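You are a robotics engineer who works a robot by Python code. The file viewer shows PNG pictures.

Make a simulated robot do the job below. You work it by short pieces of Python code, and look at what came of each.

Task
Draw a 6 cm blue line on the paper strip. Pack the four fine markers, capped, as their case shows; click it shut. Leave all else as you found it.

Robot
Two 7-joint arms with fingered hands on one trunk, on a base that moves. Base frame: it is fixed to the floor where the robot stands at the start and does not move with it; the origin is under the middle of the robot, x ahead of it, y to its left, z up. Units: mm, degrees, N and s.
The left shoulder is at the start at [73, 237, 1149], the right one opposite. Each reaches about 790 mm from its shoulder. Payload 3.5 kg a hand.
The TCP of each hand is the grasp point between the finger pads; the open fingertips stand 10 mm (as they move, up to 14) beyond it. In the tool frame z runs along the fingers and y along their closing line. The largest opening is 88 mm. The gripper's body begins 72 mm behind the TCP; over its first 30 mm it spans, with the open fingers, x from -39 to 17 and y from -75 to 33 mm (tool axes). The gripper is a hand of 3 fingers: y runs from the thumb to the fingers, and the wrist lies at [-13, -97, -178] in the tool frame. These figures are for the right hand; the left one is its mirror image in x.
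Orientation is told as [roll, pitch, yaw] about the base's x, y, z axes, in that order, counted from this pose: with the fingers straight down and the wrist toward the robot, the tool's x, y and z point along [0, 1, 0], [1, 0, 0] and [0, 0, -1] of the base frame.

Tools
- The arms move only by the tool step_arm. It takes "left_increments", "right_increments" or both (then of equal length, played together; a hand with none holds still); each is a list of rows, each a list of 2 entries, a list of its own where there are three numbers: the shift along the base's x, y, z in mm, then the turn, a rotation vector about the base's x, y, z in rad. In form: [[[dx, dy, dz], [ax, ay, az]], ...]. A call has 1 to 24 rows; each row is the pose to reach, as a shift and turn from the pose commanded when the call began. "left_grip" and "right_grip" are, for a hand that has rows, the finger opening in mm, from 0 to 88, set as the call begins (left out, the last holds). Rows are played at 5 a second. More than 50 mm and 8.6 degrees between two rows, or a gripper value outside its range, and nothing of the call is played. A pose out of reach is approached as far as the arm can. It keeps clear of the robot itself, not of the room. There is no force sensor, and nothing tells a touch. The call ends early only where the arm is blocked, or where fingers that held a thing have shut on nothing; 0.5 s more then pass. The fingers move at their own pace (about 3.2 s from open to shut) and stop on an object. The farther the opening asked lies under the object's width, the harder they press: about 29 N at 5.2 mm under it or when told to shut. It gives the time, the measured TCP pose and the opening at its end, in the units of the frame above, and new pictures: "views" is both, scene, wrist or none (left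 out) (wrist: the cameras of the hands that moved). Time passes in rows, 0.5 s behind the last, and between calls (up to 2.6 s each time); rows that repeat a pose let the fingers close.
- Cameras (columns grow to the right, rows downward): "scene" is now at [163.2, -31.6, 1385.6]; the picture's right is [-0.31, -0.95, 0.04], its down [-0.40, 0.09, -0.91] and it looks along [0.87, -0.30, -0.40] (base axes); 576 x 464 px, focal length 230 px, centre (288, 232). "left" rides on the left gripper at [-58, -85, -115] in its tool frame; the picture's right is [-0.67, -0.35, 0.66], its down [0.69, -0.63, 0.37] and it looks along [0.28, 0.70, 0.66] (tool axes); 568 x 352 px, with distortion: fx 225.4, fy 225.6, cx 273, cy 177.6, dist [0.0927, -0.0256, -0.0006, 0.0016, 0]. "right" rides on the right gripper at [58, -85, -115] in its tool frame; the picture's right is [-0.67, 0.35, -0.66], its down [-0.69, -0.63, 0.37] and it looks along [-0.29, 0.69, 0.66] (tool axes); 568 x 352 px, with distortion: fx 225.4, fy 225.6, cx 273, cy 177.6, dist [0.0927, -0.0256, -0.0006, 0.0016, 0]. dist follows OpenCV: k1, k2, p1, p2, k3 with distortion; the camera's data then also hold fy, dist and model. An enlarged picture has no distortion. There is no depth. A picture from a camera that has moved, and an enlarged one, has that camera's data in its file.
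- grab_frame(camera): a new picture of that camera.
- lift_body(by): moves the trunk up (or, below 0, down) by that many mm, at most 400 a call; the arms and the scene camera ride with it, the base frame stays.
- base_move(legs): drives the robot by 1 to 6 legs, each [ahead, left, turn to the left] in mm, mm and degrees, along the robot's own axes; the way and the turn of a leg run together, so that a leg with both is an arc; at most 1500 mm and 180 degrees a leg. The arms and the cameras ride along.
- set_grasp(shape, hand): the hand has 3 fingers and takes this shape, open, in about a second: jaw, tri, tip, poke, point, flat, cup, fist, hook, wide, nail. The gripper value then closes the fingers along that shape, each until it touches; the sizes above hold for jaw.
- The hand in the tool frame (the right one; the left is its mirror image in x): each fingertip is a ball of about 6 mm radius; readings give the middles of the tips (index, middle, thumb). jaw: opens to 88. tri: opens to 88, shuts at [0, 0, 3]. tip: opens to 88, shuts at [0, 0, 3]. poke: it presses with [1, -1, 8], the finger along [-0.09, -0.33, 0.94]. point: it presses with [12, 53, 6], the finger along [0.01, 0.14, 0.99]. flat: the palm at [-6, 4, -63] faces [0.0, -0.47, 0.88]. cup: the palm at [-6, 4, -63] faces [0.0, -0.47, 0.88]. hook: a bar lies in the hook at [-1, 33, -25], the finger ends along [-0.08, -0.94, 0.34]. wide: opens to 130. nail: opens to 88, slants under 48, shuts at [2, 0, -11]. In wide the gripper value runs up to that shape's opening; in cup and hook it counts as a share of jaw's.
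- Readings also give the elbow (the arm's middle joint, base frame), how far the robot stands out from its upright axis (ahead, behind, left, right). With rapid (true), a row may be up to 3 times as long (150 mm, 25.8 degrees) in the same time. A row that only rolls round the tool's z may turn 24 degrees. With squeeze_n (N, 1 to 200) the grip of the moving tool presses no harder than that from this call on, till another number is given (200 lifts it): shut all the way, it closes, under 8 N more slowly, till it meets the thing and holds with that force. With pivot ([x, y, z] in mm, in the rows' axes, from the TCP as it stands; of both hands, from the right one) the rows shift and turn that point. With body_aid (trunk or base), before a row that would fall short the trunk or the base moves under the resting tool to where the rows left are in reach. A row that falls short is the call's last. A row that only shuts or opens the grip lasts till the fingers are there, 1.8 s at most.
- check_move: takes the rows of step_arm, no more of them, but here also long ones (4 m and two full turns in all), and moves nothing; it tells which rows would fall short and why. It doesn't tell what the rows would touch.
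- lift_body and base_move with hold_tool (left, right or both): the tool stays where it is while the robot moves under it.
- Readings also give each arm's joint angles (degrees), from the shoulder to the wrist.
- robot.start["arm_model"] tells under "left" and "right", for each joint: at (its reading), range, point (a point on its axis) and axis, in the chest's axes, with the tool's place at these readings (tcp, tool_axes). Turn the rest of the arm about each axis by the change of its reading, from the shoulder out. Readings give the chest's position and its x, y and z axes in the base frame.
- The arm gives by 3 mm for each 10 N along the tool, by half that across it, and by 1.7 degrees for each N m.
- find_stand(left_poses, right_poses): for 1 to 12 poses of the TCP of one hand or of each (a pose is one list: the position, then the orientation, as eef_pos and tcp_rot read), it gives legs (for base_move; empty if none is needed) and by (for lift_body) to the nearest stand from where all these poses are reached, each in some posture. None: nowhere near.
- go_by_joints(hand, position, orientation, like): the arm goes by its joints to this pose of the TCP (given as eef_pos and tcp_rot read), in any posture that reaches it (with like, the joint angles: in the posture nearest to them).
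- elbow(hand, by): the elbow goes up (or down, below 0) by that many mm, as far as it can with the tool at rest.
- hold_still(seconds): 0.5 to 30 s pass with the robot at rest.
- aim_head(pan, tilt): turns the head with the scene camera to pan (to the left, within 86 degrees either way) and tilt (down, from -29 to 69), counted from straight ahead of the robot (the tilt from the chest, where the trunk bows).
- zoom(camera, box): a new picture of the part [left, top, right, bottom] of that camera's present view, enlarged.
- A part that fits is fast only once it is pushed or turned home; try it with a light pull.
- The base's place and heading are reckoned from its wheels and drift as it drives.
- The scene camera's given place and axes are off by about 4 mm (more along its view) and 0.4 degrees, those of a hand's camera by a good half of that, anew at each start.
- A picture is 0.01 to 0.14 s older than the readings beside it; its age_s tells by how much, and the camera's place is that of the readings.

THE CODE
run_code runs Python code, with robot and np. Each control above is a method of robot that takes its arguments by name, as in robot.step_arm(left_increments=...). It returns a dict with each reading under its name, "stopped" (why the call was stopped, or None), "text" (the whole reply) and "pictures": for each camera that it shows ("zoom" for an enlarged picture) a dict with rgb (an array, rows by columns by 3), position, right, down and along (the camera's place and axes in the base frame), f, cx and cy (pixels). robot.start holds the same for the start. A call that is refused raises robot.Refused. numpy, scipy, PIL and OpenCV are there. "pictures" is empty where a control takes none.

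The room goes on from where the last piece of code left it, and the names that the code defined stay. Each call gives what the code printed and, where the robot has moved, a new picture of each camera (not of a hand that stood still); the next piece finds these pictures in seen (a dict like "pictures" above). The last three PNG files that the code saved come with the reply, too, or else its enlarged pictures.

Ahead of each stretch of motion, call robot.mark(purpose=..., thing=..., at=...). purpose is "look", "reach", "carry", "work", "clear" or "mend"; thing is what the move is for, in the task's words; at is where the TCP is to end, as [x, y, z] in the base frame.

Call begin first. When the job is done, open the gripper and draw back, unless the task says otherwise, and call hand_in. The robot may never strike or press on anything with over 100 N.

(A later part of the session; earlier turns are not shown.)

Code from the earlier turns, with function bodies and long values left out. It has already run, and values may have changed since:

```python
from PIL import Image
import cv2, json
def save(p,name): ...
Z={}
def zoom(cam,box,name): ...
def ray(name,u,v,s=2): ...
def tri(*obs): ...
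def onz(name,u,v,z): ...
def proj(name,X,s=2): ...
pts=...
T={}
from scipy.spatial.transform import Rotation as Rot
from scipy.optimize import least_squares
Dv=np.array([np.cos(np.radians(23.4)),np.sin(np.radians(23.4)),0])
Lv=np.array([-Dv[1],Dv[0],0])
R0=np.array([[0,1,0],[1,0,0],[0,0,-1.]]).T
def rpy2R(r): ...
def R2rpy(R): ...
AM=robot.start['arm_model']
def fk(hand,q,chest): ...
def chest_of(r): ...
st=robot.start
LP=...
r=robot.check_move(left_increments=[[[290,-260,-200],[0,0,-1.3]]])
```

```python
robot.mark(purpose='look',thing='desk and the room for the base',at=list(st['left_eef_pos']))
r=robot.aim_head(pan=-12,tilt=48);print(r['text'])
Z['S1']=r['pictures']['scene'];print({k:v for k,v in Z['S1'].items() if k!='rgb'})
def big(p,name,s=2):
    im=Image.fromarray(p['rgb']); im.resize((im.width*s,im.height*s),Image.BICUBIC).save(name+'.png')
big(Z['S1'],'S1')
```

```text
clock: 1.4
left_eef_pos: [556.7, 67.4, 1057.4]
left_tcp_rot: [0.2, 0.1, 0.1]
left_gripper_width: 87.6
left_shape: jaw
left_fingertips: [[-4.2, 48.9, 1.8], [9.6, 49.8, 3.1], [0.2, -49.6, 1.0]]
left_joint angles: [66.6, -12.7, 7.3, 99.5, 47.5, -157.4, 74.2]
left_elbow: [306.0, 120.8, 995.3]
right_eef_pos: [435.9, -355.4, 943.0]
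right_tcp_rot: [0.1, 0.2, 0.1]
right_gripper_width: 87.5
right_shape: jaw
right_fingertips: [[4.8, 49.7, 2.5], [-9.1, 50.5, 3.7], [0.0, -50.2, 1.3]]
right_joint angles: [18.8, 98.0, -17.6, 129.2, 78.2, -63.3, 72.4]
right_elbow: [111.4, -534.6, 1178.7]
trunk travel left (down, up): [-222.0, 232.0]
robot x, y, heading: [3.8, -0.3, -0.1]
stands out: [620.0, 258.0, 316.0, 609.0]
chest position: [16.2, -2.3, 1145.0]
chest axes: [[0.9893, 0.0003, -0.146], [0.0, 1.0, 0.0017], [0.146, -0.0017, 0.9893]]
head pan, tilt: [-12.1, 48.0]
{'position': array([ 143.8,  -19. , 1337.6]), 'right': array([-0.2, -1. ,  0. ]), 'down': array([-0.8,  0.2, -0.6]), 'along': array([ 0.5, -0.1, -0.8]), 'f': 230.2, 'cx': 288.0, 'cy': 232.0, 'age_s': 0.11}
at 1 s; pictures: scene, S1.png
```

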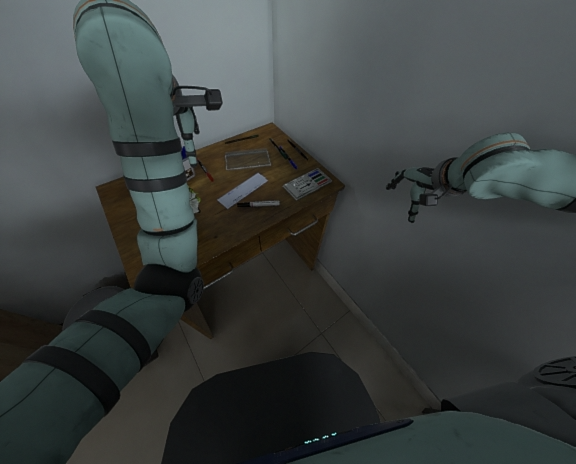

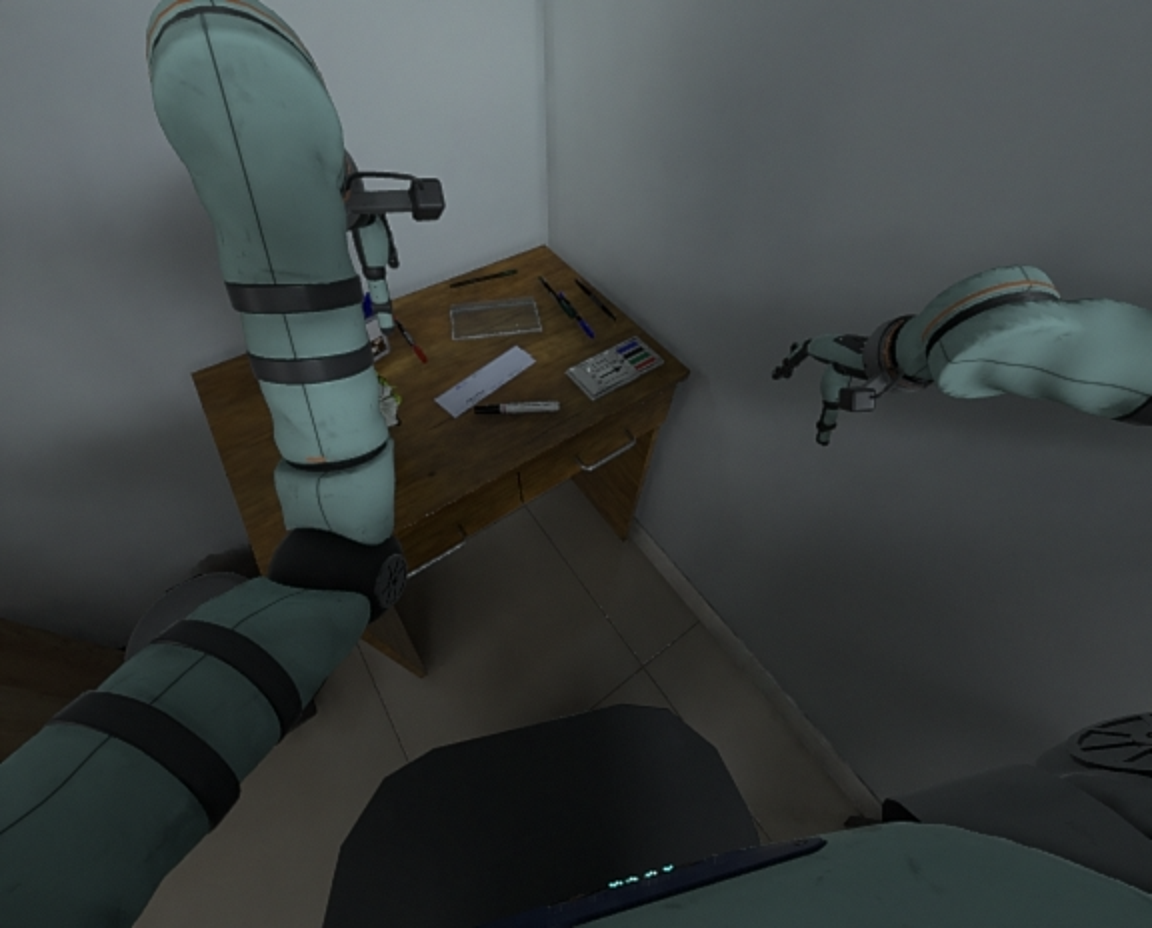

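```python
for h in [150,300,450,600]:
    print(h,[onz('S1',u,v,h)[:2] for u,v in [(325,925),(341,848),(384,778),(432,749),(620,704),(668,709),(716,748),(757,830)]])
for u,v,z in [(424,676,0),(626,541,0),(192,375,749),(545,245,749),(689,372,749),(400,528,749),(410,576,670),(463,545,670),(588,470,670),(635,442,670),(865,820,0)]:
    q=onz('S1',u,v,z);print(q,q@Dv,q@Lv)
p=zoom('scene',[140,280,420,464],'s7')
im=np.clip((p['rgb']/255.)**0.5*300,0,255).astype(np.uint8);Image.fromarray(im).resize((1152,928)).save('s7.png')
```

```text
150 [array([  3. , 447.6]), array([110.3, 426.5]), array([209.8, 346.3]), array([241.8, 245.9]), array([ 242.4, -178.9]), array([ 209.9, -284.7]), array([ 114.8, -365. ]), array([ -37.3, -394.3])]
300 [array([ 20.8, 388.7]), array([114.5, 370.2]), array([201.4, 300.2]), array([229.4, 212.4]), array([ 230. , -158.7]), array([ 201.5, -251.1]), array([ 118.5, -321.3]), array([ -14.5, -346.9])]
450 [array([ 38.6, 329.8]), array([118.8, 314. ]), array([193.1, 254. ]), array([217.1, 179. ]), array([ 217.5, -138.5]), array([ 193.2, -217.6]), array([ 122.1, -277.6]), array([   8.4, -299.5])]
600 [array([ 56.4, 270.8]), array([123. , 257.7]), array([184.8, 207.9]), array([204.7, 145.5]), array([ 205.1, -118.3]), array([ 184.8, -184. ]), array([ 125.8, -233.9]), array([  31.3, -252.1])]
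[425.4 293.6   0. ] 506.9809908016064 100.49389166739105
[ 694.7 -336.7    0. ] 503.8182093380655 -584.9439268222568
[827.9 489.7 749. ] 954.2536309311402 120.64542624831554
[1117.  -171.6  749. ] 957.0141859798067 -601.1465726759767
[ 680.9 -357.5  749. ] 482.87962671230997 -598.4971962037923
[466.5 145.4 749. ] 485.91524431763304 -51.85766547687478
[427.1 153.2 670. ] 452.8269990520165 -29.052330962629423
[461.6  72.9 670. ] 452.60491138343775 -116.48048687987878
[ 560.1 -148.3  670. ] 455.13036963409303 -358.54309447703406
[ 602.9 -245.4  670. ] 455.89158584534573 -464.6471258603324
[ -96.6 -698.7    0. ] -366.1350867780055 -602.8635857702847
at 1 s; pictures: s7.png
```

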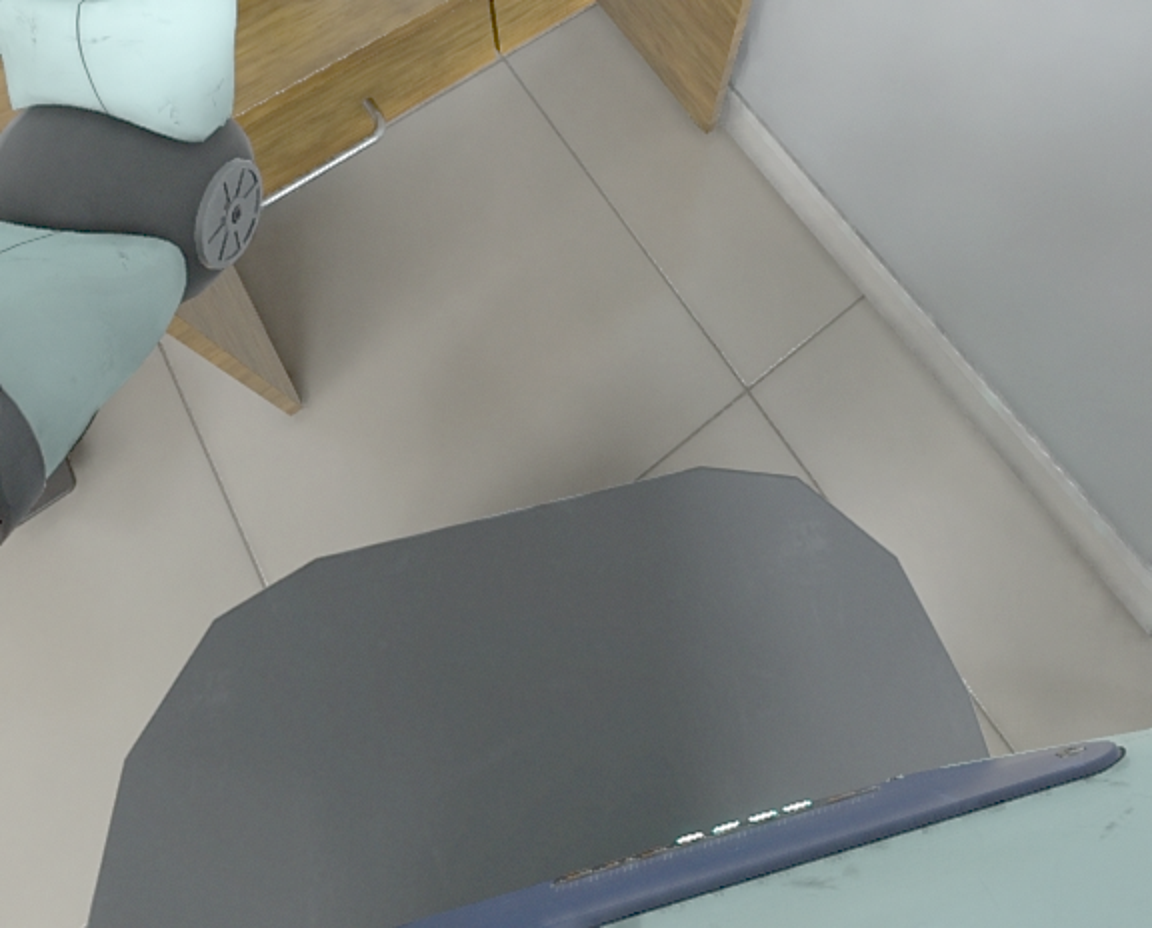

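```python
cur=r
def pose(h,r=None):
    r=r or cur
    return np.array(r[h+'_eef_pos'],float),rpy2R(r[h+'_tcp_rot'])
def row(p0,Ra,p,Rb): return [list(map(float,np.array(p)-p0)),list(map(float,Rot.from_matrix(Rb@Ra.T).as_rotvec()))]
p0,Ra=pose('left')
import time
for zz in [1150,900]:
  for x in [840,870,900,940,980,1020,1080]:
    t=time.time()
    c=robot.check_move(left_increments=[row(p0,Ra,[x,237,zz],rpy2R([0,-61,0]))])
    f=robot.find_stand(left_poses=[[x,237,zz,0,-61,0]])
    print(zz,x,c['text'].split('\n')[0][:330],'|',f['text'].replace('\n',' '),round(time.time()-t,1))
```

```text
1150 840 every row is in reach | legs: [[75.0, 0.0, 0.0]] by: -100.0 0.2
1150 870 every row is in reach | legs: [[150.0, 0.0, 0.0]] by: 0.0 0.2
1150 900 left hand would fall short: row 1 (row 1: the arm is stretched; short by 36.0 mm and 6.0 degrees; the last pose is in reach with the trunk moved by -100.0 mm; with body_aid the robot looks for a place from which the rows are in reach) | legs: [[150.0, 0.0, 0.0]] by: 0.0 0.3
1150 940 left hand would fall short: row 1 (row 1: the arm is stretched; short by 83.0 mm and 12.0 degrees; no clear posture reaches the last pose from here; it does with the base 100.0 mm ahead and 0.0 to the left and the trunk moved by -150.0; with body_aid the robot looks for a place from which the rows are in reach) | legs: [[225.0, 0.0, 0.0]] by: 0.0 0.3
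1150 980 left hand would fall short: row 1 (row 1: the arm is stretched; short by 132.0 mm and 17.0 degrees; no clear posture reaches the last pose from here; it does with the base 200.0 mm ahead and 0.0 to the left; with body_aid the robot looks for a place from which the rows are in reach) | legs: [[225.0, 0.0, 0.0]] by: -100.0 0.4
1150 1020 left hand would fall short: row 1 (row 1: the arm is stretched; short by 182.0 mm and 22.0 degrees; no clear posture reaches the last pose from here; it does with the base 200.0 mm ahead and 0.0 to the left; with body_aid the robot looks for a place from which the rows are in reach) | legs: [[225.0, 0.0, 0.0], [0.0, 0.0, -15.0]] by: 0.0 0.4
1150 1080 left hand would fall short: row 1 (row 1: the arm is stretched; short by 254.0 mm and 27.0 degrees; no clear posture reaches the last pose from here; it does with the base 300.0 mm ahead and 0.0 to the left; with body_aid the robot looks for a place from which the rows are in reach) | legs: [[225.0, 0.0, 0.0], [0.0, 0.0, -30.0]] by: -100.0 0.4
900 840 left hand would fall short: row 1 (row 1: the arm is stretched; short by 43.0 mm and 7.0 degrees; the last pose is in reach with the trunk moved by -100.0 mm; with body_aid the robot looks for a place from which the rows are in reach) | legs: [] by: -200.0 0.2
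900 870 left hand would fall short: row 1 (row 1: the arm is stretched; short by 58.0 mm and 9.0 degrees; the last pose is in reach with the trunk moved by -150.0 mm; with body_aid the robot looks for a place from which the rows are in reach) | legs: [[75.0, 0.0, 0.0]] by: -200.0 0.2
900 900 left hand would fall short: row 1 (row 1: the arm is stretched; short by 86.0 mm and 13.0 degrees; the last pose is in reach with the trunk moved by -200.0 mm; with body_aid the robot looks for a place from which the rows are in reach) | legs: [[75.0, 0.0, 0.0]] by: -200.0 0.3
900 940 left hand would fall short: row 1 (row 1: the arm is stretched; short by 120.0 mm and 17.0 degrees; the last pose is in reach with the trunk moved by -200.0 mm; with body_aid the robot looks for a place from which the rows are in reach) | legs: [[150.0, 0.0, 0.0]] by: -200.0 0.3
900 980 left hand would fall short: row 1 (row 1: the arm is stretched; short by 159.0 mm and 20.0 degrees; no clear posture reaches the last pose from here; it does with the base 100.0 mm ahead and 0.0 to the left and the trunk moved by -150.0; with body_aid the robot looks for a place from which the rows are in reach) | legs: [[150.0, 0.0, 0.0]] by: -200.0 0.4
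900 1020 left hand would fall short: row 1 (row 1: the arm is stretched; short by 202.0 mm and 23.0 degrees; no clear posture reaches the last pose from here; it does with the base 200.0 mm ahead and 0.0 to the left and the trunk moved by -150.0; with body_aid the robot looks for a place from which the rows are in reach) | legs: [[225.0, 0.0, 0.0]] by: -200.0 0.4
900 1080 left hand would fall short: row 1 (row 1: the arm is stretched; short by 267.0 mm and 28.0 degrees; no clear posture reaches the last pose from here; it does with the base 200.0 mm ahead and 0.0 to the left and the trunk moved by -150.0; with body_aid the robot looks for a place from which the rows are in reach) | legs: [[300.0, -75.0, 0.0]] by: -200.0 0.4
at 1 s; pictures: scene
```

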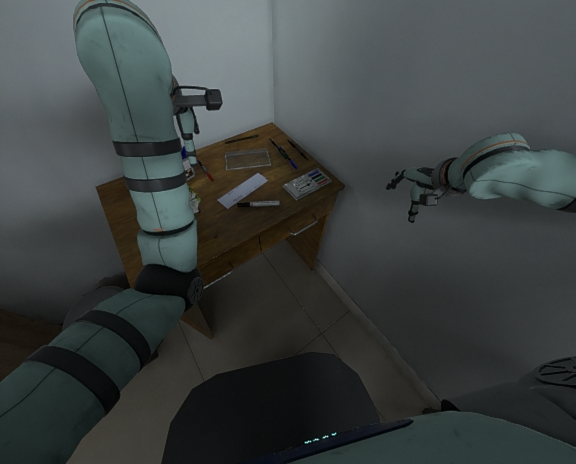

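```python
def Rz(a): return Rot.from_euler('z',a,degrees=True).as_matrix()
def Ry(a): return Rot.from_euler('y',a,degrees=True).as_matrix()
def Rx(a): return Rot.from_euler('x',a,degrees=True).as_matrix()
def chest_guess(x,y,th): return np.array([x,y,0])+Rz(th)@np.array([58,-2,1045]),Rz(th)@Ry(15)
def ik(hand,p,R,chest,q0,ez=None,w=0.02):
    lo,hi=np.array(AM[hand]['range']).T
    q0=np.clip(np.array(q0,float),lo+1e-3,hi-1e-3)
    def f(q):
        t,Rt,P,A=fk(hand,q,chest)
        e=[t-p,200*cv2.Rodrigues(Rt@R.T)[0].ravel(),w*(q-q0)]
        if ez is not None:e.append([0.1*(P[3][2]-ez)])
        return np.concatenate(e)
    s=least_squares(f,q0,bounds=(lo,hi),xtol=1e-5,ftol=1e-5)
    return s.x,np.linalg.norm(s.fun[:6]),fk(hand,s.x,chest)[2]
def track(hand,q,chest,p,R,ez=None,n=8):
    t,Rt,P,A=fk(hand,q,chest);rv=Rot.from_matrix(R@Rt.T).as_rotvec();e0=P[3][2]
    for i in range(1,n+1):
        s=i/n
        q,e,P=ik(hand,t+(np.array(p)-t)*s,Rot.from_rotvec(rv*s).as_matrix()@Rt,chest,q,None if ez is None else e0+(ez-e0)*s)
    return q,e,P
ch=chest_guess(240,-25,-25)
for ez in [1100,1160]:
    q=st['left_joint angles']
    for n,p,y in [('blue',[850,-192,758],-75),('case',[740,-215,770],24),('black',[890,-240,758],-69),('case-',[722,-222,770],-156),('green',[920,-160,758],-73),('case',[706,-230,770],24),('red',[850,125,758],-68),('case',[690,-237,770],24),('lid',[880,-35,765],0)]:
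        q,e,P=track('left',q,ch,p,rpy2R([0,0,y]),ez);print(n,q,round(e,1),'elb',P[3],'wr',P[5])
```

```text
blue [  71.5  -23.    55.1   83.7   26.6 -118.1  -29.5] 4.4 elb [563.2 -80.6 875.1] wr [843.3 -95.9 937.2]
case [  46.8  -23.   -10.5   91.4    1.3 -140.4  111.2] 2.4 elb [494.6 -46.2 810.2] wr [ 648.3 -245.2  949.1]
black [120.4 -10.4 147.   66.8 -49.9 -63.1 -75.9] 0.2 elb [ 614.1 -115.  1069. ] wr [ 867.1 -145.   936.1]
case- [ 126.   -20.6  147.    71.8  -49.7 -117.3 -114.8] 0.2 elb [ 562.2 -143.  1073.5] wr [ 815.6 -194.2  948.1]
green [118.4  -0.8 147.   69.5 -49.  -72.5 -85.5] 0.2 elb [ 653.6  -82.7 1076.1] wr [903.7 -63.6 936.1]
case [ 100.8  -22.9   24.9    2.    -7.3 -127.4  140.7] 103.7 elb [ 566.3 -137.  1006.6] wr [ 665.7 -392.   919.2]
red [  73.7   49.2   31.4    2.    81.  -122.2  -44.6] 129.7 elb [735.4 201.3 988.3] wr [999.7 257.1 890.4]
case [ 101.6  -23.   -49.7    2.    70.2 -129.4  144.2] 103.4 elb [ 534.  -147.4  997.1] wr [ 653.1 -397.6  921.2]
lid [ 93.8  16.8  16.9   2.    9.1 -93.8  59.2] 147.8 elb [ 715.1    2.9 1020. ] wr [ 963.3 -121.2  945.5]
blue [  72.3  -23.    56.3   83.2   25.9 -118.1  -30. ] 5.7 elb [564.5 -81.9 877.7] wr [845.2 -96.1 937.5]
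case [  46.9  -23.   -10.4   91.2    1.4 -140.6  111.4] 2.9 elb [495.1 -46.5 810.6] wr [ 648.7 -245.7  949.4]
black [120.5 -10.5 147.   66.9 -49.9 -63.1 -76. ] 0.7 elb [ 613.8 -115.2 1069.3] wr [ 866.8 -144.9  936.5]
case- [ 126.1  -20.7  147.    71.9  -49.7 -117.3 -114.9] 0.6 elb [ 561.9 -143.1 1073.8] wr [ 815.4 -194.   948.5]
green [118.5  -0.9 147.   69.7 -49.  -72.5 -85.5] 0.7 elb [ 653.3  -83.  1076.5] wr [903.4 -63.6 936.5]
case [ 100.8  -22.8   19.1    2.    -1.3 -127.6  140.8] 103.7 elb [ 564.3 -138.  1007.3] wr [ 665.9 -392.1  919.6]
red [  73.7   49.2   31.8    2.    80.5 -122.2  -44.6] 129.7 elb [735.4 201.3 988.5] wr [999.9 256.9 890.9]
case [ 101.5  -23.   -39.7    2.    60.3 -129.5  143.9] 103.5 elb [ 537.1 -147.2 1000.8] wr [ 654.2 -397.4  922. ]
lid [ 93.9  16.8  16.8   2.    9.3 -93.8  59.2] 147.8 elb [ 715.1    2.9 1020.2] wr [ 963.4 -121.1  945.9]
at 1 s; pictures: none, as the robot has not moved
```

```python
def swivel(hand,P):
    a=P[5]-P[1];a/=np.linalg.norm(a)
    dn=np.array([0,0,-1.]);dn-=a*(dn@a);dn/=np.linalg.norm(dn)
    out=np.cross(a,dn)*(1 if hand=='left' else -1)
    e=P[3]-P[1];return np.degrees(np.arctan2(e@out,e@dn))
def ik(hand,p,R,chest,q0,sw=None,it=60):
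    q=np.array(q0,float)
    for k in range(it):
        t,Rt,P,A=fk(hand,q,chest)
        e=np.r_[np.array(p)-t,200*cv2.Rodrigues(R@Rt.T)[0].ravel()]
        J=np.r_[np.cross(A,t-P).T,200*A.T]*np.pi/180
        if sw is not None:
            s0=swivel(hand,P);g=np.zeros(7)
            for i in range(4):
                P2=P.copy()
                for j in (3,5):
                    if j>i:P2[j]=P[j]+np.cross(A[i],P[j]-P[i])*np.pi/180*0.01
                g[i]=(swivel(hand,P2)-s0)/0.01
            J=np.r_[J,[2*g]];e=np.r_[e,2*((sw-s0+180)%360-180)]
        if np.linalg.norm(e)<0.05:break
        dq=J.T@np.linalg.solve(J@J.T+0.01*np.eye(len(e)),e)
        m=np.abs(dq).max()
        q+=dq*min(1,15/m)
    return q,np.linalg.norm(e[:6]),P
def margin(hand,q):
    lo,hi=np.array(AM[hand]['range']).T;return np.minimum(q-lo,hi-q).min()
def track(hand,q,chest,p,R,sw=None,n=8,rv=None):
    t,Rt,P,A=fk(hand,q,chest)
    if rv is None: rv=Rot.from_matrix(R@Rt.T).as_rotvec()
    s0=swivel(hand,P)
    for i in range(1,n+1):
        s=i/n
        q,e,P=ik(hand,t+(np.array(p)-t)*s,Rot.from_rotvec(rv*s).as_matrix()@Rt,chest,q,None if sw is None else s0+(sw-s0)*s)
    return q,e,P
SEQ=[('blue',[850,-192,758],-75),('case',[740,-215,770],24),('black',[890,-240,758],-69),('case-',[722,-222,770],-156),('green',[920,-160,758],-73),('case',[706,-230,770],24),('red',[850,125,758],-68),('case',[690,-237,770],24),('lid',[880,-35,765],0)]
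for sw in [60,90,120]:
    q=st['left_joint angles'];print(sw)
    for n,p,y in SEQ:
        q,e,P=track('left',q,ch,p,rpy2R([0,0,y]),sw);print(n,q,round(e,1),round(margin('left',q)),'elb',P[3],'wr',P[5])
```

```text
60
blue [ 62.6  40.2 -39.1  84.9  84.3 -74.7  13.7] 0.0 59 elb [709.9 160.  900.4] wr [837.2 -95.2 935.9]
case [  73.4   19.8  -57.1   93.8  111.1 -174.6  199.1] 13.3 -27 elb [690.2  38.3 900.3] wr [ 647.4 -241.9  947.6]
black [ 71.8  32.4 -43.   67.   81.4 -69.6  12.8] 0.0 55 elb [717.6  99.8 920.7] wr [ 867.1 -145.   935.9]
case- [  74.1   27.9  -46.5   72.1  132.6 -112.3  -42.1] 0.0 31 elb [712.5  72.6 921.3] wr [ 815.6 -194.2  947.9]
green [ 66.   41.  -36.6  69.6  91.2 -72.8  -0.5] 0.0 64 elb [718.5 155.  917. ] wr [903.8 -63.7 935.9]
case [  74.9   16.3  -59.9   94.3  121.3 -183.3  212.3] 25.7 -40 elb [683.2  19.7 902.8] wr [ 614.9 -255.7  947.4]
red [  15.2   59.     9.2  102.5  234.7 -273.7  121.8] 0.0 -110 elb [582.3 362.4 880.8] wr [825.4 219.6 935.9]
case [  75.7   14.5  -61.3   94.2  110.5 -170.8  202.9] 29.0 -31 elb [677.2   9.  902.2] wr [ 598.  -263.3  948. ]
lid [  48.2   49.3  -30.5  107.6   62.5 -113.4  105.3] 0.0 36 elb [680.8 239.  881.3] wr [783.1 -22.3 942.9]
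90
blue [ 80.1  51.9 -70.7  85.7  93.  -50.4  14.4] 0.0 58 elb [740.5 170.2 988.8] wr [837.2 -95.2 935.9]
case [  92.4   27.5  -80.8   94.3  105.8 -137.5  185.6] 0.0 -14 elb [723.3  29.7 996.6] wr [ 646.3 -242.8  947.9]
black [ 85.7  41.2 -73.3  67.5  95.7 -49.9  13.4] 0.0 64 elb [740.8 107.3 990.1] wr [ 867.1 -145.   935.9]
case- [ 89.   36.5 -75.4  72.6 146.3 -88.6 -58.4] 0.0 18 elb [737.6  77.9 996.7] wr [ 815.6 -194.2  947.9]
green [ 80.3  51.3 -68.9  70.2 106.8 -51.5  -4.1] 0.0 57 elb [740.9 166.9 989.2] wr [903.8 -63.7 935.9]
case [  93.9   23.   -81.9   94.6  111.  -141.6  193.5] 0.0 -21 elb [713.3   6.7 996.8] wr [ 612.3 -257.8  947.9]
red [ 15.8  81.7 -11.  102.5 113.1 -56.9 -17.4] 0.0 41 elb [602.5 394.5 983. ] wr [825.5 219.5 935.9]
case [  94.6   20.8  -82.3   94.4  113.5 -143.4  197. ] 0.0 -25 elb [707.6  -4.5 997. ] wr [ 596.3 -264.8  947.9]
lid [ 69.6  65.9 -63.8 108.6  68.5 -94.6 117.7] 0.0 35 elb [719.5 253.9 990.1] wr [783.1 -22.3 942.9]
120
blue [ 103.3   52.3 -107.4   85.7  107.4  -25.3    7.3] 0.0 40 elb [ 747.2  137.4 1078.7] wr [837.1 -95.2 935.9]
case [ 113.3   26.2 -106.2   94.2  107.5 -105.2  176.7] 0.0 -5 elb [ 710.7   -4.2 1094.5] wr [ 646.3 -242.8  947.9]
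black [ 102.7   41.3 -106.    67.5  117.4  -29.5    4.5] 0.0 41 elb [ 743.3   82.3 1060.5] wr [ 867.1 -145.   935.9]
case- [ 106.6   36.2 -106.2   72.6  169.3  -72.   -78.6] 0.0 -5 elb [ 735.5   51.7 1072.9] wr [ 815.7 -194.2  947.9]
green [  99.8   52.2 -105.4   70.3  133.8  -31.3  -20.1] 0.0 30 elb [ 748.1  141.6 1062.9] wr [903.8 -63.7 935.9]
case [ 114.6   21.6 -105.6   94.5  111.  -107.5  181.9] 0.0 -10 elb [ 697.9  -26.2 1094.9] wr [ 612.3 -257.8  947.9]
red [ 66.5 100.  -80.9 104.8 134.7 -29.8 -40.7] 0.0 29 elb [ 635.4  370.4 1089.8] wr [825.5 219.5 935.9]
case [ 115.2   19.3 -105.2   94.3  112.7 -108.5  184.2] 0.0 -12 elb [ 690.9  -36.7 1094.8] wr [ 596.3 -264.8  947.9]
lid [ 104.4   67.3 -110.4  108.8   68.5  -71.6  128.6] 0.0 35 elb [ 734.6  212.4 1101.3] wr [783.1 -22.3 942.9]
at 1 s; pictures: none, as the robot has not moved
```

```python
rng=np.random.default_rng(0)
def wrap(q): return (q+180)%360-180
def allsol(hand,p,R,chest,sw,n=14):
    out=[]
    for i in range(n):
        q0=np.r_[70,40,-sw*0.7,90,rng.uniform(-160,160),(1 if i%2 else -1)*rng.uniform(40,140),rng.uniform(-170,170)]
        q,e,P=ik(hand,p,R,chest,q0,sw,40);q=wrap(q)
        if e<0.5 and q[3]>0 and not any(np.abs(q-o[0]).max()<3 for o in out):out.append((q,P))
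    return sorted(out,key=lambda o:o[0][5])
for stand in [(240,-25,-25),(270,-70,0),(290,-120,10)]:
  ch=chest_guess(*stand);print(stand)
  for sw in [50,80,110]:
    for n,p,y in SEQ[:4]+SEQ[6:]:
        S=allsol('left',p,rpy2R([0,0,y]),ch,sw,8)
        print(' ',sw,n,*[(str(np.round(q).astype(int)),round(margin('left',q))) for q,P in S],S[0][1][3] if S else '')
```

```text
(240, -25, -25)
  50 blue ('[ 59  35 -30  85  81 -82  13]', 58) ('[  59   35  -30   85 -146   82  145]', 18) [695.8 147.6 875.6]
  50 case 
  50 black ('[ 69  28 -34  67  77 -76  11]', 51) ('[  69   28  -34   67 -146   76  149]', 18) [706.3  90.5 901.3]
  50 case- ('[  70   24  -38   72  130 -121  -37]', 34) ('[  70   24  -38   72 -134  121   60]', 30) [699.2  64.1 900.1]
  50 red ('[ 17  51  15 103 103 -96  -6]', 41) ('[  17   51   15  103 -135   96  116]', 29) [578.9 340.4 851.5]
  50 case 
  50 lid ('[  44   42  -22  107   59 -118  100]', 37) ('[  44   42  -22  107  159  118 -159]', 5) [664.2 222.5 850.8]
  80 blue ('[ 73  49 -59  85  90 -59  15]', 59) ('[  73   49  -59   85 -121   59  163]', 9) [732.6 171.6 957.8]
  80 case ('[  86   26  -72   94  107 -150 -170]', 2) ('[  86   26  -72   94  164  150 -114]', 0) [716.9  35.3 962.6]
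  80 black ('[ 80  39 -63  67  91 -57  14]', 62) ('[  80   39  -63   67 -120   57  164]', 8) [735.1 108.4 965.8]
  80 case- ('[ 84  34 -65  72 141 -96 -53]', 23) ('[ 84  34 -65  72 -97  96  69]', 57) [732.   79.7 970.3]
  80 red ('[ 14  74  -3 102 110 -67 -14]', 42) ('[  14   74   -3  102 -107   67  130]', 42) [594.4 389.8 947.5]
  80 case ('[  88   19  -75   94  118 -159 -155]', 5) ('[  88   19  -75   94  159  159 -114]', 5) [701.9   2.  962.9]
  80 lid ('[  60   62  -51  108   67 -102  114]', 36) ('[  60   62  -51  108 -176  102 -129]', -12) [708.8 255.1 951.9]
  110 blue ('[ 96  54 -95  86 101 -34  11]', 52) ('[ 96  54 -95  86 -96  34 174]', -2) [ 747.9  152.8 1050.3]
  110 case ('[ 106   28  -98   94  106 -116  179]', -7) ('[ 106   28  -98   94 -151  116  -77]', 13) [ 720.2    9.5 1063.6]
  110 black ('[ 97  42 -95  68 108 -36   9]', 52) ('[ 97  42 -95  68 -90  36 171]', 1) [ 745.    94.  1038.2]
  110 case- ('[101  37 -96  73 160 -77 -71]', 4) ('[101  37 -96  73 -63  77  66]', 51) [ 739.4   63.7 1048.9]
  110 red ('[ 34  96 -41 104 125 -39 -29]', 39) ('[ 33  96 -41 104 -75  39 131]', 40) [ 622.6  385.3 1053.9]
  110 case ('[ 108   21  -98   94  112 -119 -172]', 0) ('[ 108   21  -98   94 -149  119  -73]', 15) [ 702.   -24.2 1064. ]
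  110 lid ('[ 93  69 -95 109  69 -80 125]', 35) ('[  93   69  -95  109 -156   80 -100]', 8) [ 732.6  232.2 1066.3]
(270, -70, 0)
  50 blue ('[ 77  10 -45  62  84 -76  -1]', 33) ('[  77   10  -45   62 -138   76  136]', 26) [652.9 123.6 909.1]
  50 case ('[  77   -8  -59   77   78 -153  163]', 9) ('[  76   -8  -59   77  128  153 -146]', 11) [613.9  37.4 893.3]
  50 black ('[ 89  -3 -43  30  84 -65 -12]', 20) ('[  89   -3  -43   30 -132   65  132]', 20) [648.7  39.9 960.6]
  50 case- ('[  87   -6  -46   43  129 -123  -53]', 17) ('[  87   -6  -46   43 -137  123   42]', 17) [639.8  33.  946.2]
  50 red ('[ 49  43 -19  89 102 -93 -11]', 55) ('[  49   43  -19   89 -133   93  114]', 31) [569.7 332.3 869.5]
  50 case ('[  76  -12  -63   79   96 -172 -174]', -8) ('[  76  -12  -63   79  112  172 -157]', -8) [599.3  16.8 890.8]
  50 lid ('[  65   23  -43   91   54 -107   91]', 46) ('[  65   23  -43   91  166  107 -158]', -2) [630.1 210.2 871.8]
  80 blue ('[ 89  18 -70  63 101 -57  -2]', 41) ('[  89   18  -70   63 -110   57  147]', 25) [678.4 142.  968.9]
  80 case ('[  94    0  -77   78   92 -134  167]', 5) ('[  94    0  -77   78  173  134 -112]', -9) [653.4  43.6 969.8]
  80 black ('[ 96   1 -70  30 109 -56 -13]', 24) ('[  96    1  -70   30 -101   56  137]', 24) [658.7  46.9 983.6]
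  80 case- ('[  96    0  -71   43  147 -106  -63]', 17) ('[  96    0  -71   43 -100  106   49]', 23) [657.   42.5 984.4]
  80 red ('[ 62  60 -49  90 112 -66 -18]', 52) ('[  62   60  -49   90 -104   66  126]', 46) [584.9 375.4 955. ]
  80 case ('[  95   -6  -78   80   99 -141  179]', -7) ('[  95   -6  -78   80  170  141 -111]', -6) [640.3  18.3 969.3]
  80 lid ('[ 81  35 -68  92  65 -93 104]', 52) ('[  81   35  -68   92 -170   93 -131]', -6) [666.9 239.9 960.3]
  110 blue ('[103  20 -97  63 124 -38 -12]', 40) ('[103  20 -97  63 -76  38 148]', 24) [ 688.4  129.4 1035.7]
  110 case ('[ 112    1  -96   78  101 -109  164]', 8) ('[ 112    1  -96   78 -148  109  -86]', 16) [ 657.    23.8 1054.4]
  110 black ('[103   2 -97  31 138 -46 -20]', 25) ('[103   2 -97  31 -66  46 136]', 25) [ 662.    42.1 1009.8]
  110 case- ('[107   1 -96  43 170 -94 -76]', -6) ('[107   1 -96  43 -66  94  48]', 24) [ 660.8   34.4 1027.1]
  110 red ('[ 89  68 -92  90 132 -41 -35]', 32) ('[ 89  68 -92  90 -69  41 124]', 48) [ 609.9  369.7 1052.1]
  110 case ('[ 114   -5  -95   80  106 -113  172]', 0) ('[ 114   -5  -95   80 -148  113  -82]', 16) [ 641.8   -2.5 1055.9]
  110 lid ('[103  38 -98  92  72 -73 113]', 49) ('[ 103   38  -98   92 -149   73 -107]', 15) [ 685.   221.5 1058.9]
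(290, -120, 10)
  50 blue ('[ 79   4 -47  60  88 -77  -7]', 27) ('[  79    4  -47   60 -136   77  130]', 27) [633.8 106.4 912.2]
  50 case ('[  75  -10  -63   82   76 -152  159]', 12) ('[  75  -10  -63   82  129  152 -148]', 12) [601.5  34.3 886.6]
  50 black ('[ 92 -10 -44  27  88 -66 -18]', 13) ('[  92  -10  -44   27 -129   66  126]', 13) [633.5  19.6 965.4]
  50 case- ('[  87  -10  -48   44  131 -127  -53]', 13) ('[  87  -10  -48   45 -139  127   38]', 13) [626.6  22.1 943.4]
  50 red ('[ 58  38 -26  80 106 -94 -18]', 58) ('[  58   38  -26   80 -131   94  106]', 33) [555.1 300.  881. ]
  50 case ('[  74  -14  -67   85   97 -174 -175]', -10) ('[  74  -14  -67   85  110  173 -162]', -9) [589.7  14.9 882.5]
  50 lid ('[  67   19  -46   89   54 -102   84]', 42) ('[  67   19  -46   89  170  102 -160]', -6) [605.9 193.4 874.9]
  80 blue ('[ 91  12 -72  61 105 -58  -9]', 35) ('[  91   12  -72   61 -106   58  140]', 32) [657.1 126.1 970. ]
  80 case ('[  94   -3  -78   83   90 -133  164]', 8) ('[  94   -3  -78   83  173  133 -113]', -9) [643.2  43.8 968.1]
  80 black ('[ 98  -6 -70  28 113 -57 -20]', 17) ('[ 98  -6 -70  28 -97  57 130]', 17) [641.7  26.2 985.2]
  80 case- ('[  97   -5  -72   45  148 -109  -64]', 16) ('[  97   -5  -72   45 -102  109   46]', 18) [644.   33.4 983.8]
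  80 red ('[ 71  53 -56  81 118 -69 -26]', 46) ('[  71   53  -56   81 -100   69  116]', 56) [565.7 340.  959.1]
  80 case ('[  95   -8  -80   86   98 -141  177]', -5) ('[  95   -8  -80   86  169  141 -112]', -5) [634.   19.4 967.1]
  80 lid ('[ 84  30 -70  89  65 -88  97]', 53) ('[  84   30  -70   89 -167   88 -135]', -3) [639.  225.5 961.5]
  110 blue ('[105  14 -97  61 130 -40 -20]', 34) ('[105  14 -97  61 -71  40 139]', 33) [ 667.5  114.7 1034.5]
  110 case ('[ 114   -2  -95   83   99 -107  162]', 10) ('[ 114   -2  -95   83 -150  107  -86]', 14) [ 649.1   22.6 1057.9]
  110 black ('[105  -5 -97  28 143 -49 -26]', 18) ('[105  -5 -97  28 -63  49 128]', 18) [ 644.9   22.3 1007.7]
  110 case- ('[109  -3 -96  45 171 -96 -78]', -7) ('[109  -3 -96  45 -68  96  44]', 20) [ 648.7   25.1 1028.9]
  110 red ('[ 93  58 -94  82 141 -46 -44]', 23) ('[ 93  58 -94  82 -64  46 112]', 53) [ 587.7  336.2 1047.3]
  110 case ('[ 116   -7  -94   86  103 -112  171]', 1) ('[ 116   -7  -94   86 -150  112  -82]', 14) [ 637.8   -3.6 1060.1]
  110 lid ('[104  32 -98  89  71 -68 107]', 49) ('[ 104   32  -98   89 -146   68 -111]', 18) [ 657.9  209.4 1057.7]
at 1 s; pictures: none, as the robot has not moved
```

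```python
def chest_guess(x,y,th,by=-100): return np.array([x,y,0])+Rz(th)@np.array([14-0.44*by,-2,1145+by]),Rz(th)@Ry(8.4-0.07*by)
def Rtool(yaw,tilt=0): return rpy2R([0,tilt,yaw])
Q0={'black':[80,39,-63,67,91,-57,14],'case-':[84,34,-65,72,141,-96,-53],'green':[80,39,-63,67,91,-57,0],'case':[94,0,-77,78,92,-124,160]}
def best(n,p,R,ch,sws=(30,45,60,75,90,105,120,135)):
    o=[]
    for sw in sws:
        q,e,P=ik('left',p,R,ch,Q0[n],sw,25)
        o.append(round(margin('left',q)) if e<0.5 else -99)
    return o
t=time.time()
for stand in [(240,-25,-25,-100),(240,-25,-15,-100),(240,-25,-15,-180),(240,-80,-10,-100),(240,-80,0,-180),(200,-80,-10,-180),(200,-130,0,-200),(280,-70,-10,-30)]:
    ch=chest_guess(*stand);sh=ch[0]+ch[1]@np.array([54.9,238.8,12]);sr=ch[0]+ch[1]@np.array([54.9,-238.8,12])
    print(stand,sh,'right sh l',round(sr@Lv))
    print('  black',best('black',[890,-240,758],Rtool(-69),ch),'green',best('green',[920,-160,758],Rtool(-73),ch),'case-',best('case-',[722,-222,770],Rtool(-156),ch))
    for tl in [-20,0,20]:
        print('  tilt',tl,'blue slot',best('case',[738,-215,770],Rtool(24,tl),ch),'red slot',best('case',[690,-237,770],Rtool(24,tl),ch))
print(time.time()-t)
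```

```text
(240, -25, -25, -100) [ 443.5  141.4 1042. ] right sh l -363
  black [42, 49, 56, 61, 64, 57, 41, 25] green [49, 57, 64, 66, 57, 46, 30, 5] case- [22, 35, 31, 25, 18, 8, -5, -21]
  tilt -20 blue slot [-99, -99, -99, -99, -99, -34, -26, -20] red slot [-99, -99, -99, -99, -99, -46, -33, -25]
  tilt 0 blue slot [-99, -99, -99, -22, -14, -9, -5, -1] red slot [-99, -99, -99, -43, -25, -18, -12, -7]
  tilt 20 blue slot [-99, -14, -2, 3, 8, 12, 16, 22] red slot [-99, -99, -15, -7, -2, 3, 8, 14]
(240, -25, -15, -100) [ 411.5  174.2 1042. ] right sh l -378
  black [30, 35, 39, 42, 44, 43, 27, 7] green [38, 44, 49, 49, 48, 34, 17, -4] case- [25, 30, 31, 22, 12, 1, -12, -27]
  tilt -20 blue slot [-35, -99, -99, -99, -22, -17, -13, -9] red slot [-99, -99, -99, -99, -39, -26, -20, -14]
  tilt 0 blue slot [-3, -4, -5, -3, -1, 1, 5, 9] red slot [-99, -99, -28, -16, -11, -7, -2, 3]
  tilt 20 blue slot [4, 11, 12, 14, 17, 21, 25, 31] red slot [-99, -3, 1, 5, 8, 12, 17, 23]
(240, -25, -15, -180) [445.  165.2 956.5] right sh l -399
  black [35, 42, 49, 54, 57, 53, 40, 21] green [43, 51, 59, 61, 53, 42, 28, 6] case- [12, 26, 23, 18, 10, 1, -12, -26]
  tilt -20 blue slot [-99, -99, -99, -99, -99, -43, -25, -16] red slot [-99, -99, -99, -99, -99, -99, -33, -21]
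  tilt 0 blue slot [-99, -99, -99, -99, -21, -10, -3, 4] red slot [-99, -99, -99, -99, -34, -19, -10, -2]
  tilt 20 blue slot [-99, -99, -33, -6, 3, 11, 18, 25] red slot [-99, -99, -99, -17, -6, 2, 10, 18]
(240, -80, -10, -100) [ 393.5  133.4 1042. ] right sh l -433
  black [30, 35, 40, 43, 46, 42, 25, 4] green [38, 43, 48, 49, 44, 30, 13, -8] case- [21, 32, 29, 21, 13, 2, -11, -25]
  tilt -20 blue slot [-35, -99, -99, -99, -25, -20, -16, -12] red slot [-99, -99, -99, -99, -99, -31, -23, -18]
  tilt 0 blue slot [-21, -13, -6, -3, -1, 2, 4, 8] red slot [-99, -99, -99, -18, -12, -8, -4, 1]
  tilt 20 blue slot [-4, 11, 13, 16, 19, 22, 26, 31] red slot [-99, -7, 0, 5, 9, 13, 17, 23]
(240, -80, 0, -180) [388.8 156.8 956.5] right sh l -449
  black [22, 27, 31, 35, 37, 37, 22, 3] green [30, 36, 41, 45, 41, 28, 12, -7] case- [11, 22, 20, 13, 5, -5, -17, -31]
  tilt -20 blue slot [-99, -99, -99, -99, -99, -20, -12, -6] red slot [-99, -99, -99, -99, -99, -34, -21, -13]
  tilt 0 blue slot [-99, -99, -99, -13, -3, 3, 8, 14] red slot [-99, -99, -99, -99, -16, -7, 0, 7]
  tilt 20 blue slot [-99, -99, 1, 10, 16, 22, 28, 30] red slot [-99, -99, -16, -2, 6, 13, 20, 27]
(200, -80, -10, -180) [387.6 127.4 956.5] right sh l -436
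  black [34, 40, 46, 50, 51, 39, 24, 4] green [42, 49, 53, 52, 41, 28, 12, -8] case- [2, 21, 18, 13, 5, -4, -15, -29]
  tilt -20 blue slot [-99, -99, -99, -99, -99, -25, -15, -9] red slot [-99, -99, -99, -99, -99, -43, -25, -16]
  tilt 0 blue slot [-99, -99, -99, -21, -6, 1, 6, 12] red slot [-99, -99, -99, -99, -20, -10, -2, 4]
  tilt 20 blue slot [-99, -99, -4, 8, 15, 21, 28, 32] red slot [-99, -99, -32, -5, 4, 12, 19, 26]
(200, -130, 0, -200) [357.3 106.8 935.2] right sh l -482
  black [28, 33, 37, 41, 43, 30, 15, -4] green [35, 40, 42, 42, 33, 19, 3, -14] case- [-99, 14, 13, 8, 1, -9, -20, -32]
  tilt -20 blue slot [-99, -99, -99, -99, -99, -17, -9, -4] red slot [-99, -99, -99, -99, -99, -35, -20, -12]
  tilt 0 blue slot [-99, -99, -99, -11, 1, 7, 12, 18] red slot [-99, -99, -99, -99, -14, -4, 3, 9]
  tilt 20 blue slot [-99, -99, 1, 13, 20, 27, 34, 28] red slot [-99, -99, -99, 0, 9, 17, 24, 25]
(280, -70, -10, -30) [ 403.2  148.7 1116.8] right sh l -422
  black [24, 27, 30, 33, 33, 33, 19, -2] green [32, 36, 37, 37, 37, 27, 9, -12] case- [20, 25, 29, 27, 16, 4, -10, -25]
  tilt -20 blue slot [13, 10, -3, -10, -13, -14, -12, -10] red slot [9, -7, -22, -25, -24, -22, -19, -15]
  tilt 0 blue slot [17, 16, 9, 5, 4, 4, 5, 7] red slot [13, 3, -3, -5, -5, -4, -2, 1]
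  tilt 20 blue slot [21, 26, 23, 22, 22, 24, 26, 28] red slot [18, 15, 13, 12, 13, 15, 18, 22]
2.455946683883667
at 1 s; pictures: none, as the robot has not moved
```

```python
ch=chest_guess(250,-30,-12,-100)
qb,e,P=ik('left',[850,-192,758],Rtool(-75),ch,Q0['black'],75);print(qb,P[1])
def Rgen(psi,al,be): return Rz(psi)@Rx(al)@Ry(be)@R0
res=[]
nib=np.array([760,-40,752.])
for psi in range(-200,21,20):
  for be in [-15,0,15,30,45,60,75]:
    R=Rgen(psi,55,be);p=nib+R[:,0]*50
    q,e,P=track('left',qb,ch,p,R,75,n=5)
    cam=p+R@np.array([-58,-85,-115])
    if e<0.5 and margin('left',q)>15 and 30<-q[5]<140: res.append((np.linalg.norm(q-qb),psi,be,q.round(),P[3].round(),P[5].round(),cam.round()))
res.sort(key=lambda a:a[0])
for a in res[:25]:print(round(a[0]),*a[1:])
```

```text
[ 82.3  28.7 -62.5  69.6  93.2 -60.7   6.1] [ 413.2  175.8 1046.5]
90 -120 30 [ 61.  52. -62. 128.  36. -79.   5.] [653. 308. 915.] [645.  21. 919.] [663.  34. 827.]
91 -120 15 [ 53.  58. -53. 126.  41. -52. -18.] [626. 347. 913.] [675.  64. 916.] [688.  62. 822.]
92 -140 45 [ 61.  51. -64. 129.  34. -78.  -6.] [653. 304. 912.] [637.  18. 915.] [666.  39. 827.]
92 -140 30 [ 55.  57. -54. 127.  45. -55. -30.] [632. 341. 914.] [673.  56. 920.] [695.  63. 827.]
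92 -120 45 [  68.   43.  -70.  125.   41. -106.   23.] [674. 255. 914.] [625. -28. 915.] [645.   2. 827.]
94 -100 15 [ 59.  53. -62. 129.  32. -78.  16.] [647. 316. 913.] [645.  29. 916.] [657.  31. 822.]
95 -100 30 [  68.   44.  -69.  125.   42. -106.   33.] [673. 262. 917.] [631. -22. 919.] [644.  -3. 827.]
95 -140 60 [  67.   42.  -73.  126.   35. -104.   13.] [671. 254. 909.] [611. -27. 902.] [644.   9. 821.]
98 -100 0 [ 50.  59. -52. 127.  30. -50.  -3.] [615. 357. 907.] [669.  74. 905.] [677.  61. 811.]
98 -160 45 [ 54.  57. -55. 128.  44. -54. -41.] [630. 341. 912.] [664.  56. 915.] [699.  66. 827.]
101 -120 0 [ 47.  60. -46. 120.  70. -34. -56.] [608. 366. 909.] [713.  99. 905.] [717.  83. 811.]
101 -120 60 [  73.   34.  -75.  117.   53. -131.   40.] [683. 200. 912.] [616. -79. 902.] [634. -33. 821.]
102 -160 75 [  65.   43.  -76.  128.   24. -100.    4.] [664. 262. 899.] [595. -17. 883.] [643.  20. 810.]
102 -80 15 [  67.   45.  -69.  126.   40. -108.   45.] [669. 269. 914.] [628. -15. 916.] [639.  -8. 822.]
103 -140 75 [  72.   33.  -79.  118.   44. -129.   31.] [679. 201. 903.] [597. -74. 883.] [630. -24. 810.]
103 -140 15 [ 51.  59. -47. 120.  76. -41. -66.] [619. 357. 915.] [716.  87. 916.] [727.  81. 822.]
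104 -100 45 [  73.   35.  -73.  117.   58. -132.   51.] [686. 207. 918.] [629. -75. 915.] [638. -40. 827.]
109 -160 30 [ 52.  59. -48. 121.  78. -44. -76.] [623. 354. 916.] [711.  80. 920.] [734.  79. 827.]
110 -80 30 [  73.   37.  -72.  118.   60. -134.   62.] [685. 215. 920.] [633. -68. 919.] [638. -45. 827.]
114 -60 0 [  65.   45.  -71.  128.   35. -114.   59.] [666. 272. 909.] [616. -11. 905.] [632. -16. 811.]
119 -180 45 [ 50.  59. -48. 122.  78. -44. -88.] [618. 358. 913.] [703.  83. 915.] [739.  80. 827.]
122 -60 15 [  72.   37.  -72.  119.   60. -139.   77.] [684. 220. 918.] [628. -61. 916.] [635. -51. 822.]
129 -140 0 [  51.   59.  -45.  109.  118.  -45. -103.] [620. 355. 914.] [764. 106. 905.] [762.  90. 811.]
130 -40 -15 [  65.   44.  -75.  128.   31. -124.   76.] [664. 265. 901.] [599. -15. 887.] [624. -28. 797.]
130 -160 15 [  54.   58.  -46.  110.  116.  -51. -106.] [629. 349. 919.] [762.  94. 916.] [770.  85. 822.]
at 1 s; pictures: none, as the robot has not moved
```

```python
qr0=np.array(cur['right_joint angles'])
print('swivel now',swivel('right',fk('right',qr0,chest_of(cur))[2]),swivel('left',fk('left',cur['left_joint angles'],chest_of(cur))[2]))
res=[]
t=time.time()
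for H in [(700,-130,900),(660,-100,930),(740,-150,880)]:
 for psi in [-100,-75,-50,-25,0]:
  for bl in [-20,0,20]:
    RL=Rgen(psi,0,bl);ql,e,PL=track('left',qb,ch,H,RL,75,n=3)
    if e>0.5 or margin('left',ql)<15 or not 30<-ql[5]<140: continue
    pr=np.array(H)-RL[:,0]*40
    for flip in [0,1]:
      for d in ([-120,-100,100,120,150,180] if not flip else [40,60,80,100,130]):
        RR=Rgen(psi,0,bl+d) if not flip else Rgen(psi+180,0,-bl-d)
        for sw in [25,45]:
          for s in ([80,-70,70],[-20,-70,-60],[0,-70,100],[-80,70,-70],[20,70,60],[0,70,-100]):
            q,e,P=ik('right',pr,RR,ch,np.r_[20,25,-20,100,s],sw,25);q=wrap(q)
            if e<0.5 and margin('right',q)>20 and 35<abs(q[5])<130 and P[3]@Lv>-500 and P[5][2]>850 and P[5]@Lv>-520:
              if not any(a[1:7]==(H,psi,bl,flip,d,sw) and np.abs(a[7]-q).max()<3 for a in res[-3:]):
                res.append((np.linalg.norm(q-qr0)+np.linalg.norm(ql-qb),H,psi,bl,flip,d,sw,q.round(),ql.round(),P[3].round(),round(P[3]@Lv),P[5].round()))
res.sort(key=lambda a:a[0]);print(len(res),time.time()-t)
for a in res[:40]:print(round(a[0]),*a[1:])
```

```text
swivel now 100.66915346590969 -5.966840210696965
8 28.4557945728302
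193 (660, -100, 930) -100 20 0 120 25 [ 20.  22. -22. 123. 125. -60. 130.] [  93.   40.  -51.  114.  129. -113.   41.] [ 331. -388.  753.] -488 [ 575. -277.  856.]
238 (660, -100, 930) -100 0 1 80 25 [ 24.  21. -20. 120. 142. -56. -61.] [ 85.  52. -48. 122. 118. -84.  23.] [ 355. -387.  756.] -496 [ 600. -284.  865.]
239 (660, -100, 930) -100 -20 1 100 25 [ 24.  21. -20. 120. 142. -56. -61.] [ 72.  60. -44. 127. 113. -57.   3.] [ 355. -387.  756.] -496 [ 600. -284.  865.]
254 (660, -100, 930) -100 20 1 60 25 [ 24.  21. -20. 120. 142. -56. -61.] [  93.   40.  -51.  114.  129. -113.   41.] [ 355. -387.  756.] -496 [ 600. -284.  865.]
275 (660, -100, 930) -100 0 1 80 25 [ 24.  21. -20. 120. -68.  56.  89.] [ 85.  52. -48. 122. 118. -84.  23.] [ 354. -387.  756.] -496 [ 600. -284.  865.]
277 (660, -100, 930) -100 -20 1 100 25 [ 24.  21. -20. 120. -68.  56.  89.] [ 72.  60. -44. 127. 113. -57.   3.] [ 354. -387.  756.] -496 [ 600. -284.  865.]
292 (660, -100, 930) -100 20 1 60 25 [ 24.  21. -20. 120. -68.  56.  89.] [  93.   40.  -51.  114.  129. -113.   41.] [ 354. -387.  756.] -496 [ 600. -284.  865.]
356 (660, -100, 930) -100 20 0 120 25 [ 20.  22. -22. 123. -87.  60. -83.] [  93.   40.  -51.  114.  129. -113.   41.] [ 331. -388.  753.] -488 [ 575. -277.  856.]
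at 1 s; pictures: none, as the robot has not moved
```

```python
ch=chest_guess(195,25,-30,-100)
qb,e,P=ik('left',[850,-192,758],Rtool(-75),ch,Q0['black'],85);print(qb,P[1])
print('  black',best('black',[890,-240,758],Rtool(-69),ch),'green',best('green',[920,-160,758],Rtool(-73),ch),'case-',best('case-',[722,-222,770],Rtool(-156),ch))
for tl in [0,20]:print('  tilt',tl,'blue slot',best('case',[738,-215,770],Rtool(24,tl),ch),'red slot',best('case',[690,-237,770],Rtool(24,tl),ch))
res=[]
t=time.time()
for H in [(720,-120,900),(680,-80,930)]:
 for psi in [-120,-100,-75,-50,-25]:
  for bl in [0,25]:
    RL=Rgen(psi,0,bl);ql,e,PL=track('left',qb,ch,H,RL,85,n=3)
    if e>0.5 or margin('left',ql)<15 or not 30<-ql[5]<140: continue
    pr=np.array(H)-RL[:,0]*40
    for flip in [0,1]:
      for d in ([-120,-100,100,120,150] if not flip else [50,70,90,120]):
        RR=Rgen(psi,0,bl+d) if not flip else Rgen(psi+180,0,-bl-d)
        for sw in [30]:
          for s in ([80,-70,70],[-20,-70,-60],[0,-70,100],[100,-70,-60]):
            q,e,P=ik('right',pr,RR,ch,np.r_[20,25,-20,100,s],sw,25);q=wrap(q)
            if e<0.5 and margin('right',q)>20 and 35<abs(q[5])<130 and P[3]@Lv>-500 and P[5][2]>830 and P[5]@Lv>-520:
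              if not any(a[1:7]==(H,psi,bl,flip,d,sw) and np.abs(a[7]-q).max()<3 for a in res[-3:]):
                res.append((np.linalg.norm(q-qr0)+np.linalg.norm(ql-qb),H,psi,bl,flip,d,sw,q.round(),ql.round(),P[3].round(),round(P[3]@Lv),P[5].round()))
res.sort(key=lambda a:a[0]);print(len(res),time.time()-t)
for a in res[:60]:print(round(a[0]),*a[1:])
```

```text
[ 79.3  47.8 -64.6  70.8  98.2 -54.    5.6] [ 413.6  170.8 1045.6]
  black [42, 43, 44, 44, 44, 43, 27, 7] green [49, 49, 49, 49, 48, 34, 17, -4] case- [28, 38, 31, 22, 12, 1, -12, -27]
  tilt 0 blue slot [-27, -5, -6, -4, -1, 1, 5, 9] red slot [-99, -99, -33, -16, -11, -7, -2, 3]
  tilt 20 blue slot [3, 10, 12, 14, 17, 21, 25, 27] red slot [-99, -4, 1, 4, 8, 12, 17, 23]
19 5.3772523403167725
186 (720, -120, 900) -120 0 0 120 30 [ 48.  14. -31.  98. 103. -58. 146.] [ 84.  66. -57.  99. 137. -80. -19.] [ 315. -350.  798.] -446 [ 573. -269.  895.]
189 (720, -120, 900) -120 25 0 100 30 [ 47.  14. -32.  96. 108. -54. 138.] [  94.   56.  -61.   97.  131. -106.    6.] [ 310. -347.  794.] -442 [ 574. -268.  877.]
200 (680, -80, 930) -120 25 0 120 30 [ 42.  13. -42.  99. 132. -35. 104.] [  93.   63.  -57.  110.  137. -109.   15.] [ 290. -330.  777.] -418 [ 544. -211.  840.]
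201 (680, -80, 930) -100 0 0 120 30 [ 53.  13. -29.  95. 124. -79. 146.] [ 78.  78. -46. 121. 123. -74.  11.] [ 340. -349.  815.] -455 [ 593. -270.  925.]
204 (680, -80, 930) -120 0 1 50 30 [ 53.  13. -31. 108.  93. -56. -16.] [ 81.  75. -50. 113. 139. -81. -12.] [ 341. -348.  815.] -455 [ 557. -238.  970.]
209 (720, -120, 900) -120 0 1 50 30 [ 55.  13. -28.  95. 106. -58. -31.] [ 84.  66. -57.  99. 137. -80. -19.] [ 346. -353.  821.] -461 [ 597. -278.  940.]
214 (680, -80, 930) -100 25 0 100 30 [ 52.  13. -30.  94. 127. -76. 140.] [  93.   64.  -56.  112.  133. -108.   34.] [ 334. -347.  810.] -451 [ 593. -269.  907.]
225 (680, -80, 930) -100 0 1 50 30 [ 60.  11. -27.  91. 127. -77. -32.] [ 78.  78. -46. 121. 123. -74.  11.] [ 373. -347.  842.] -467 [ 619. -271.  970.]
241 (680, -80, 930) -120 0 1 70 30 [ 46.  14. -35. 103. 121. -38. -57.] [ 81.  75. -50. 113. 139. -81. -12.] [ 310. -343.  793.] -438 [ 556. -240.  900.]
246 (720, -120, 900) -120 0 1 70 30 [ 49.  13. -31.  89. 137. -48. -68.] [ 84.  66. -57.  99. 137. -80. -19.] [ 325. -345.  802.] -445 [ 596. -280.  870.]
259 (680, -80, 930) -120 0 1 90 30 [ 44.  11. -40.  92. -32.  44.  53.] [ 81.  75. -50. 113. 139. -81. -12.] [ 305. -327.  783.] -421 [ 567. -220.  833.]
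264 (680, -80, 930) -120 25 1 50 30 [ 46.  13. -36. 101. 134. -37. -70.] [  93.   63.  -57.  110.  137. -109.   15.] [ 306. -340.  789.] -434 [ 558. -237.  882.]
273 (720, -120, 900) -120 25 1 50 30 [ 49.  12. -32.  86. -59.  49.  77.] [  94.   56.  -61.   97.  131. -106.    6.] [ 323. -341.  799.] -441 [ 598. -277.  852.]
285 (680, -80, 930) -100 0 1 90 30 [ 52.   8. -35.  77. -46.  73.  61.] [ 78.  78. -46. 121. 123. -74.  11.] [ 345. -322.  807.] -432 [ 622. -250.  833.]
304 (720, -120, 900) -25 25 0 -100 30 [ 46.   3. -58.  99. -55. -80. 100.] [  93.   58.  -60.  104.  120. -116.  109.] [ 323. -282.  781.] -387 [519. -84. 852.]
320 (680, -80, 930) -25 25 0 -100 30 [ 47.   0. -64. 107. -51. -90.  95.] [  92.   65.  -55.  117.  129. -122.  119.] [ 328. -267.  782.] -375 [479. -45. 882.]
342 (680, -80, 930) -120 25 0 120 30 [ 42.  13. -42.  99. -66.  35. -95.] [  93.   63.  -57.  110.  137. -109.   15.] [ 290. -330.  777.] -418 [ 544. -211.  840.]
368 (680, -80, 930) -100 25 0 120 30 [  48.   11.  -35.   86.  -68.   68. -103.] [  93.   64.  -56.  112.  133. -108.   34.] [ 324. -330.  796.] -432 [ 597. -249.  840.]
429 (680, -80, 930) -75 25 0 120 30 [  62.    4.  -31.   58.  -81.  113. -122.] [  92.   65.  -56.  114.  129. -109.   60.] [ 392. -309.  844.] -439 [ 676. -269.  840.]
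at 1 s; pictures: none, as the robot has not moved
```

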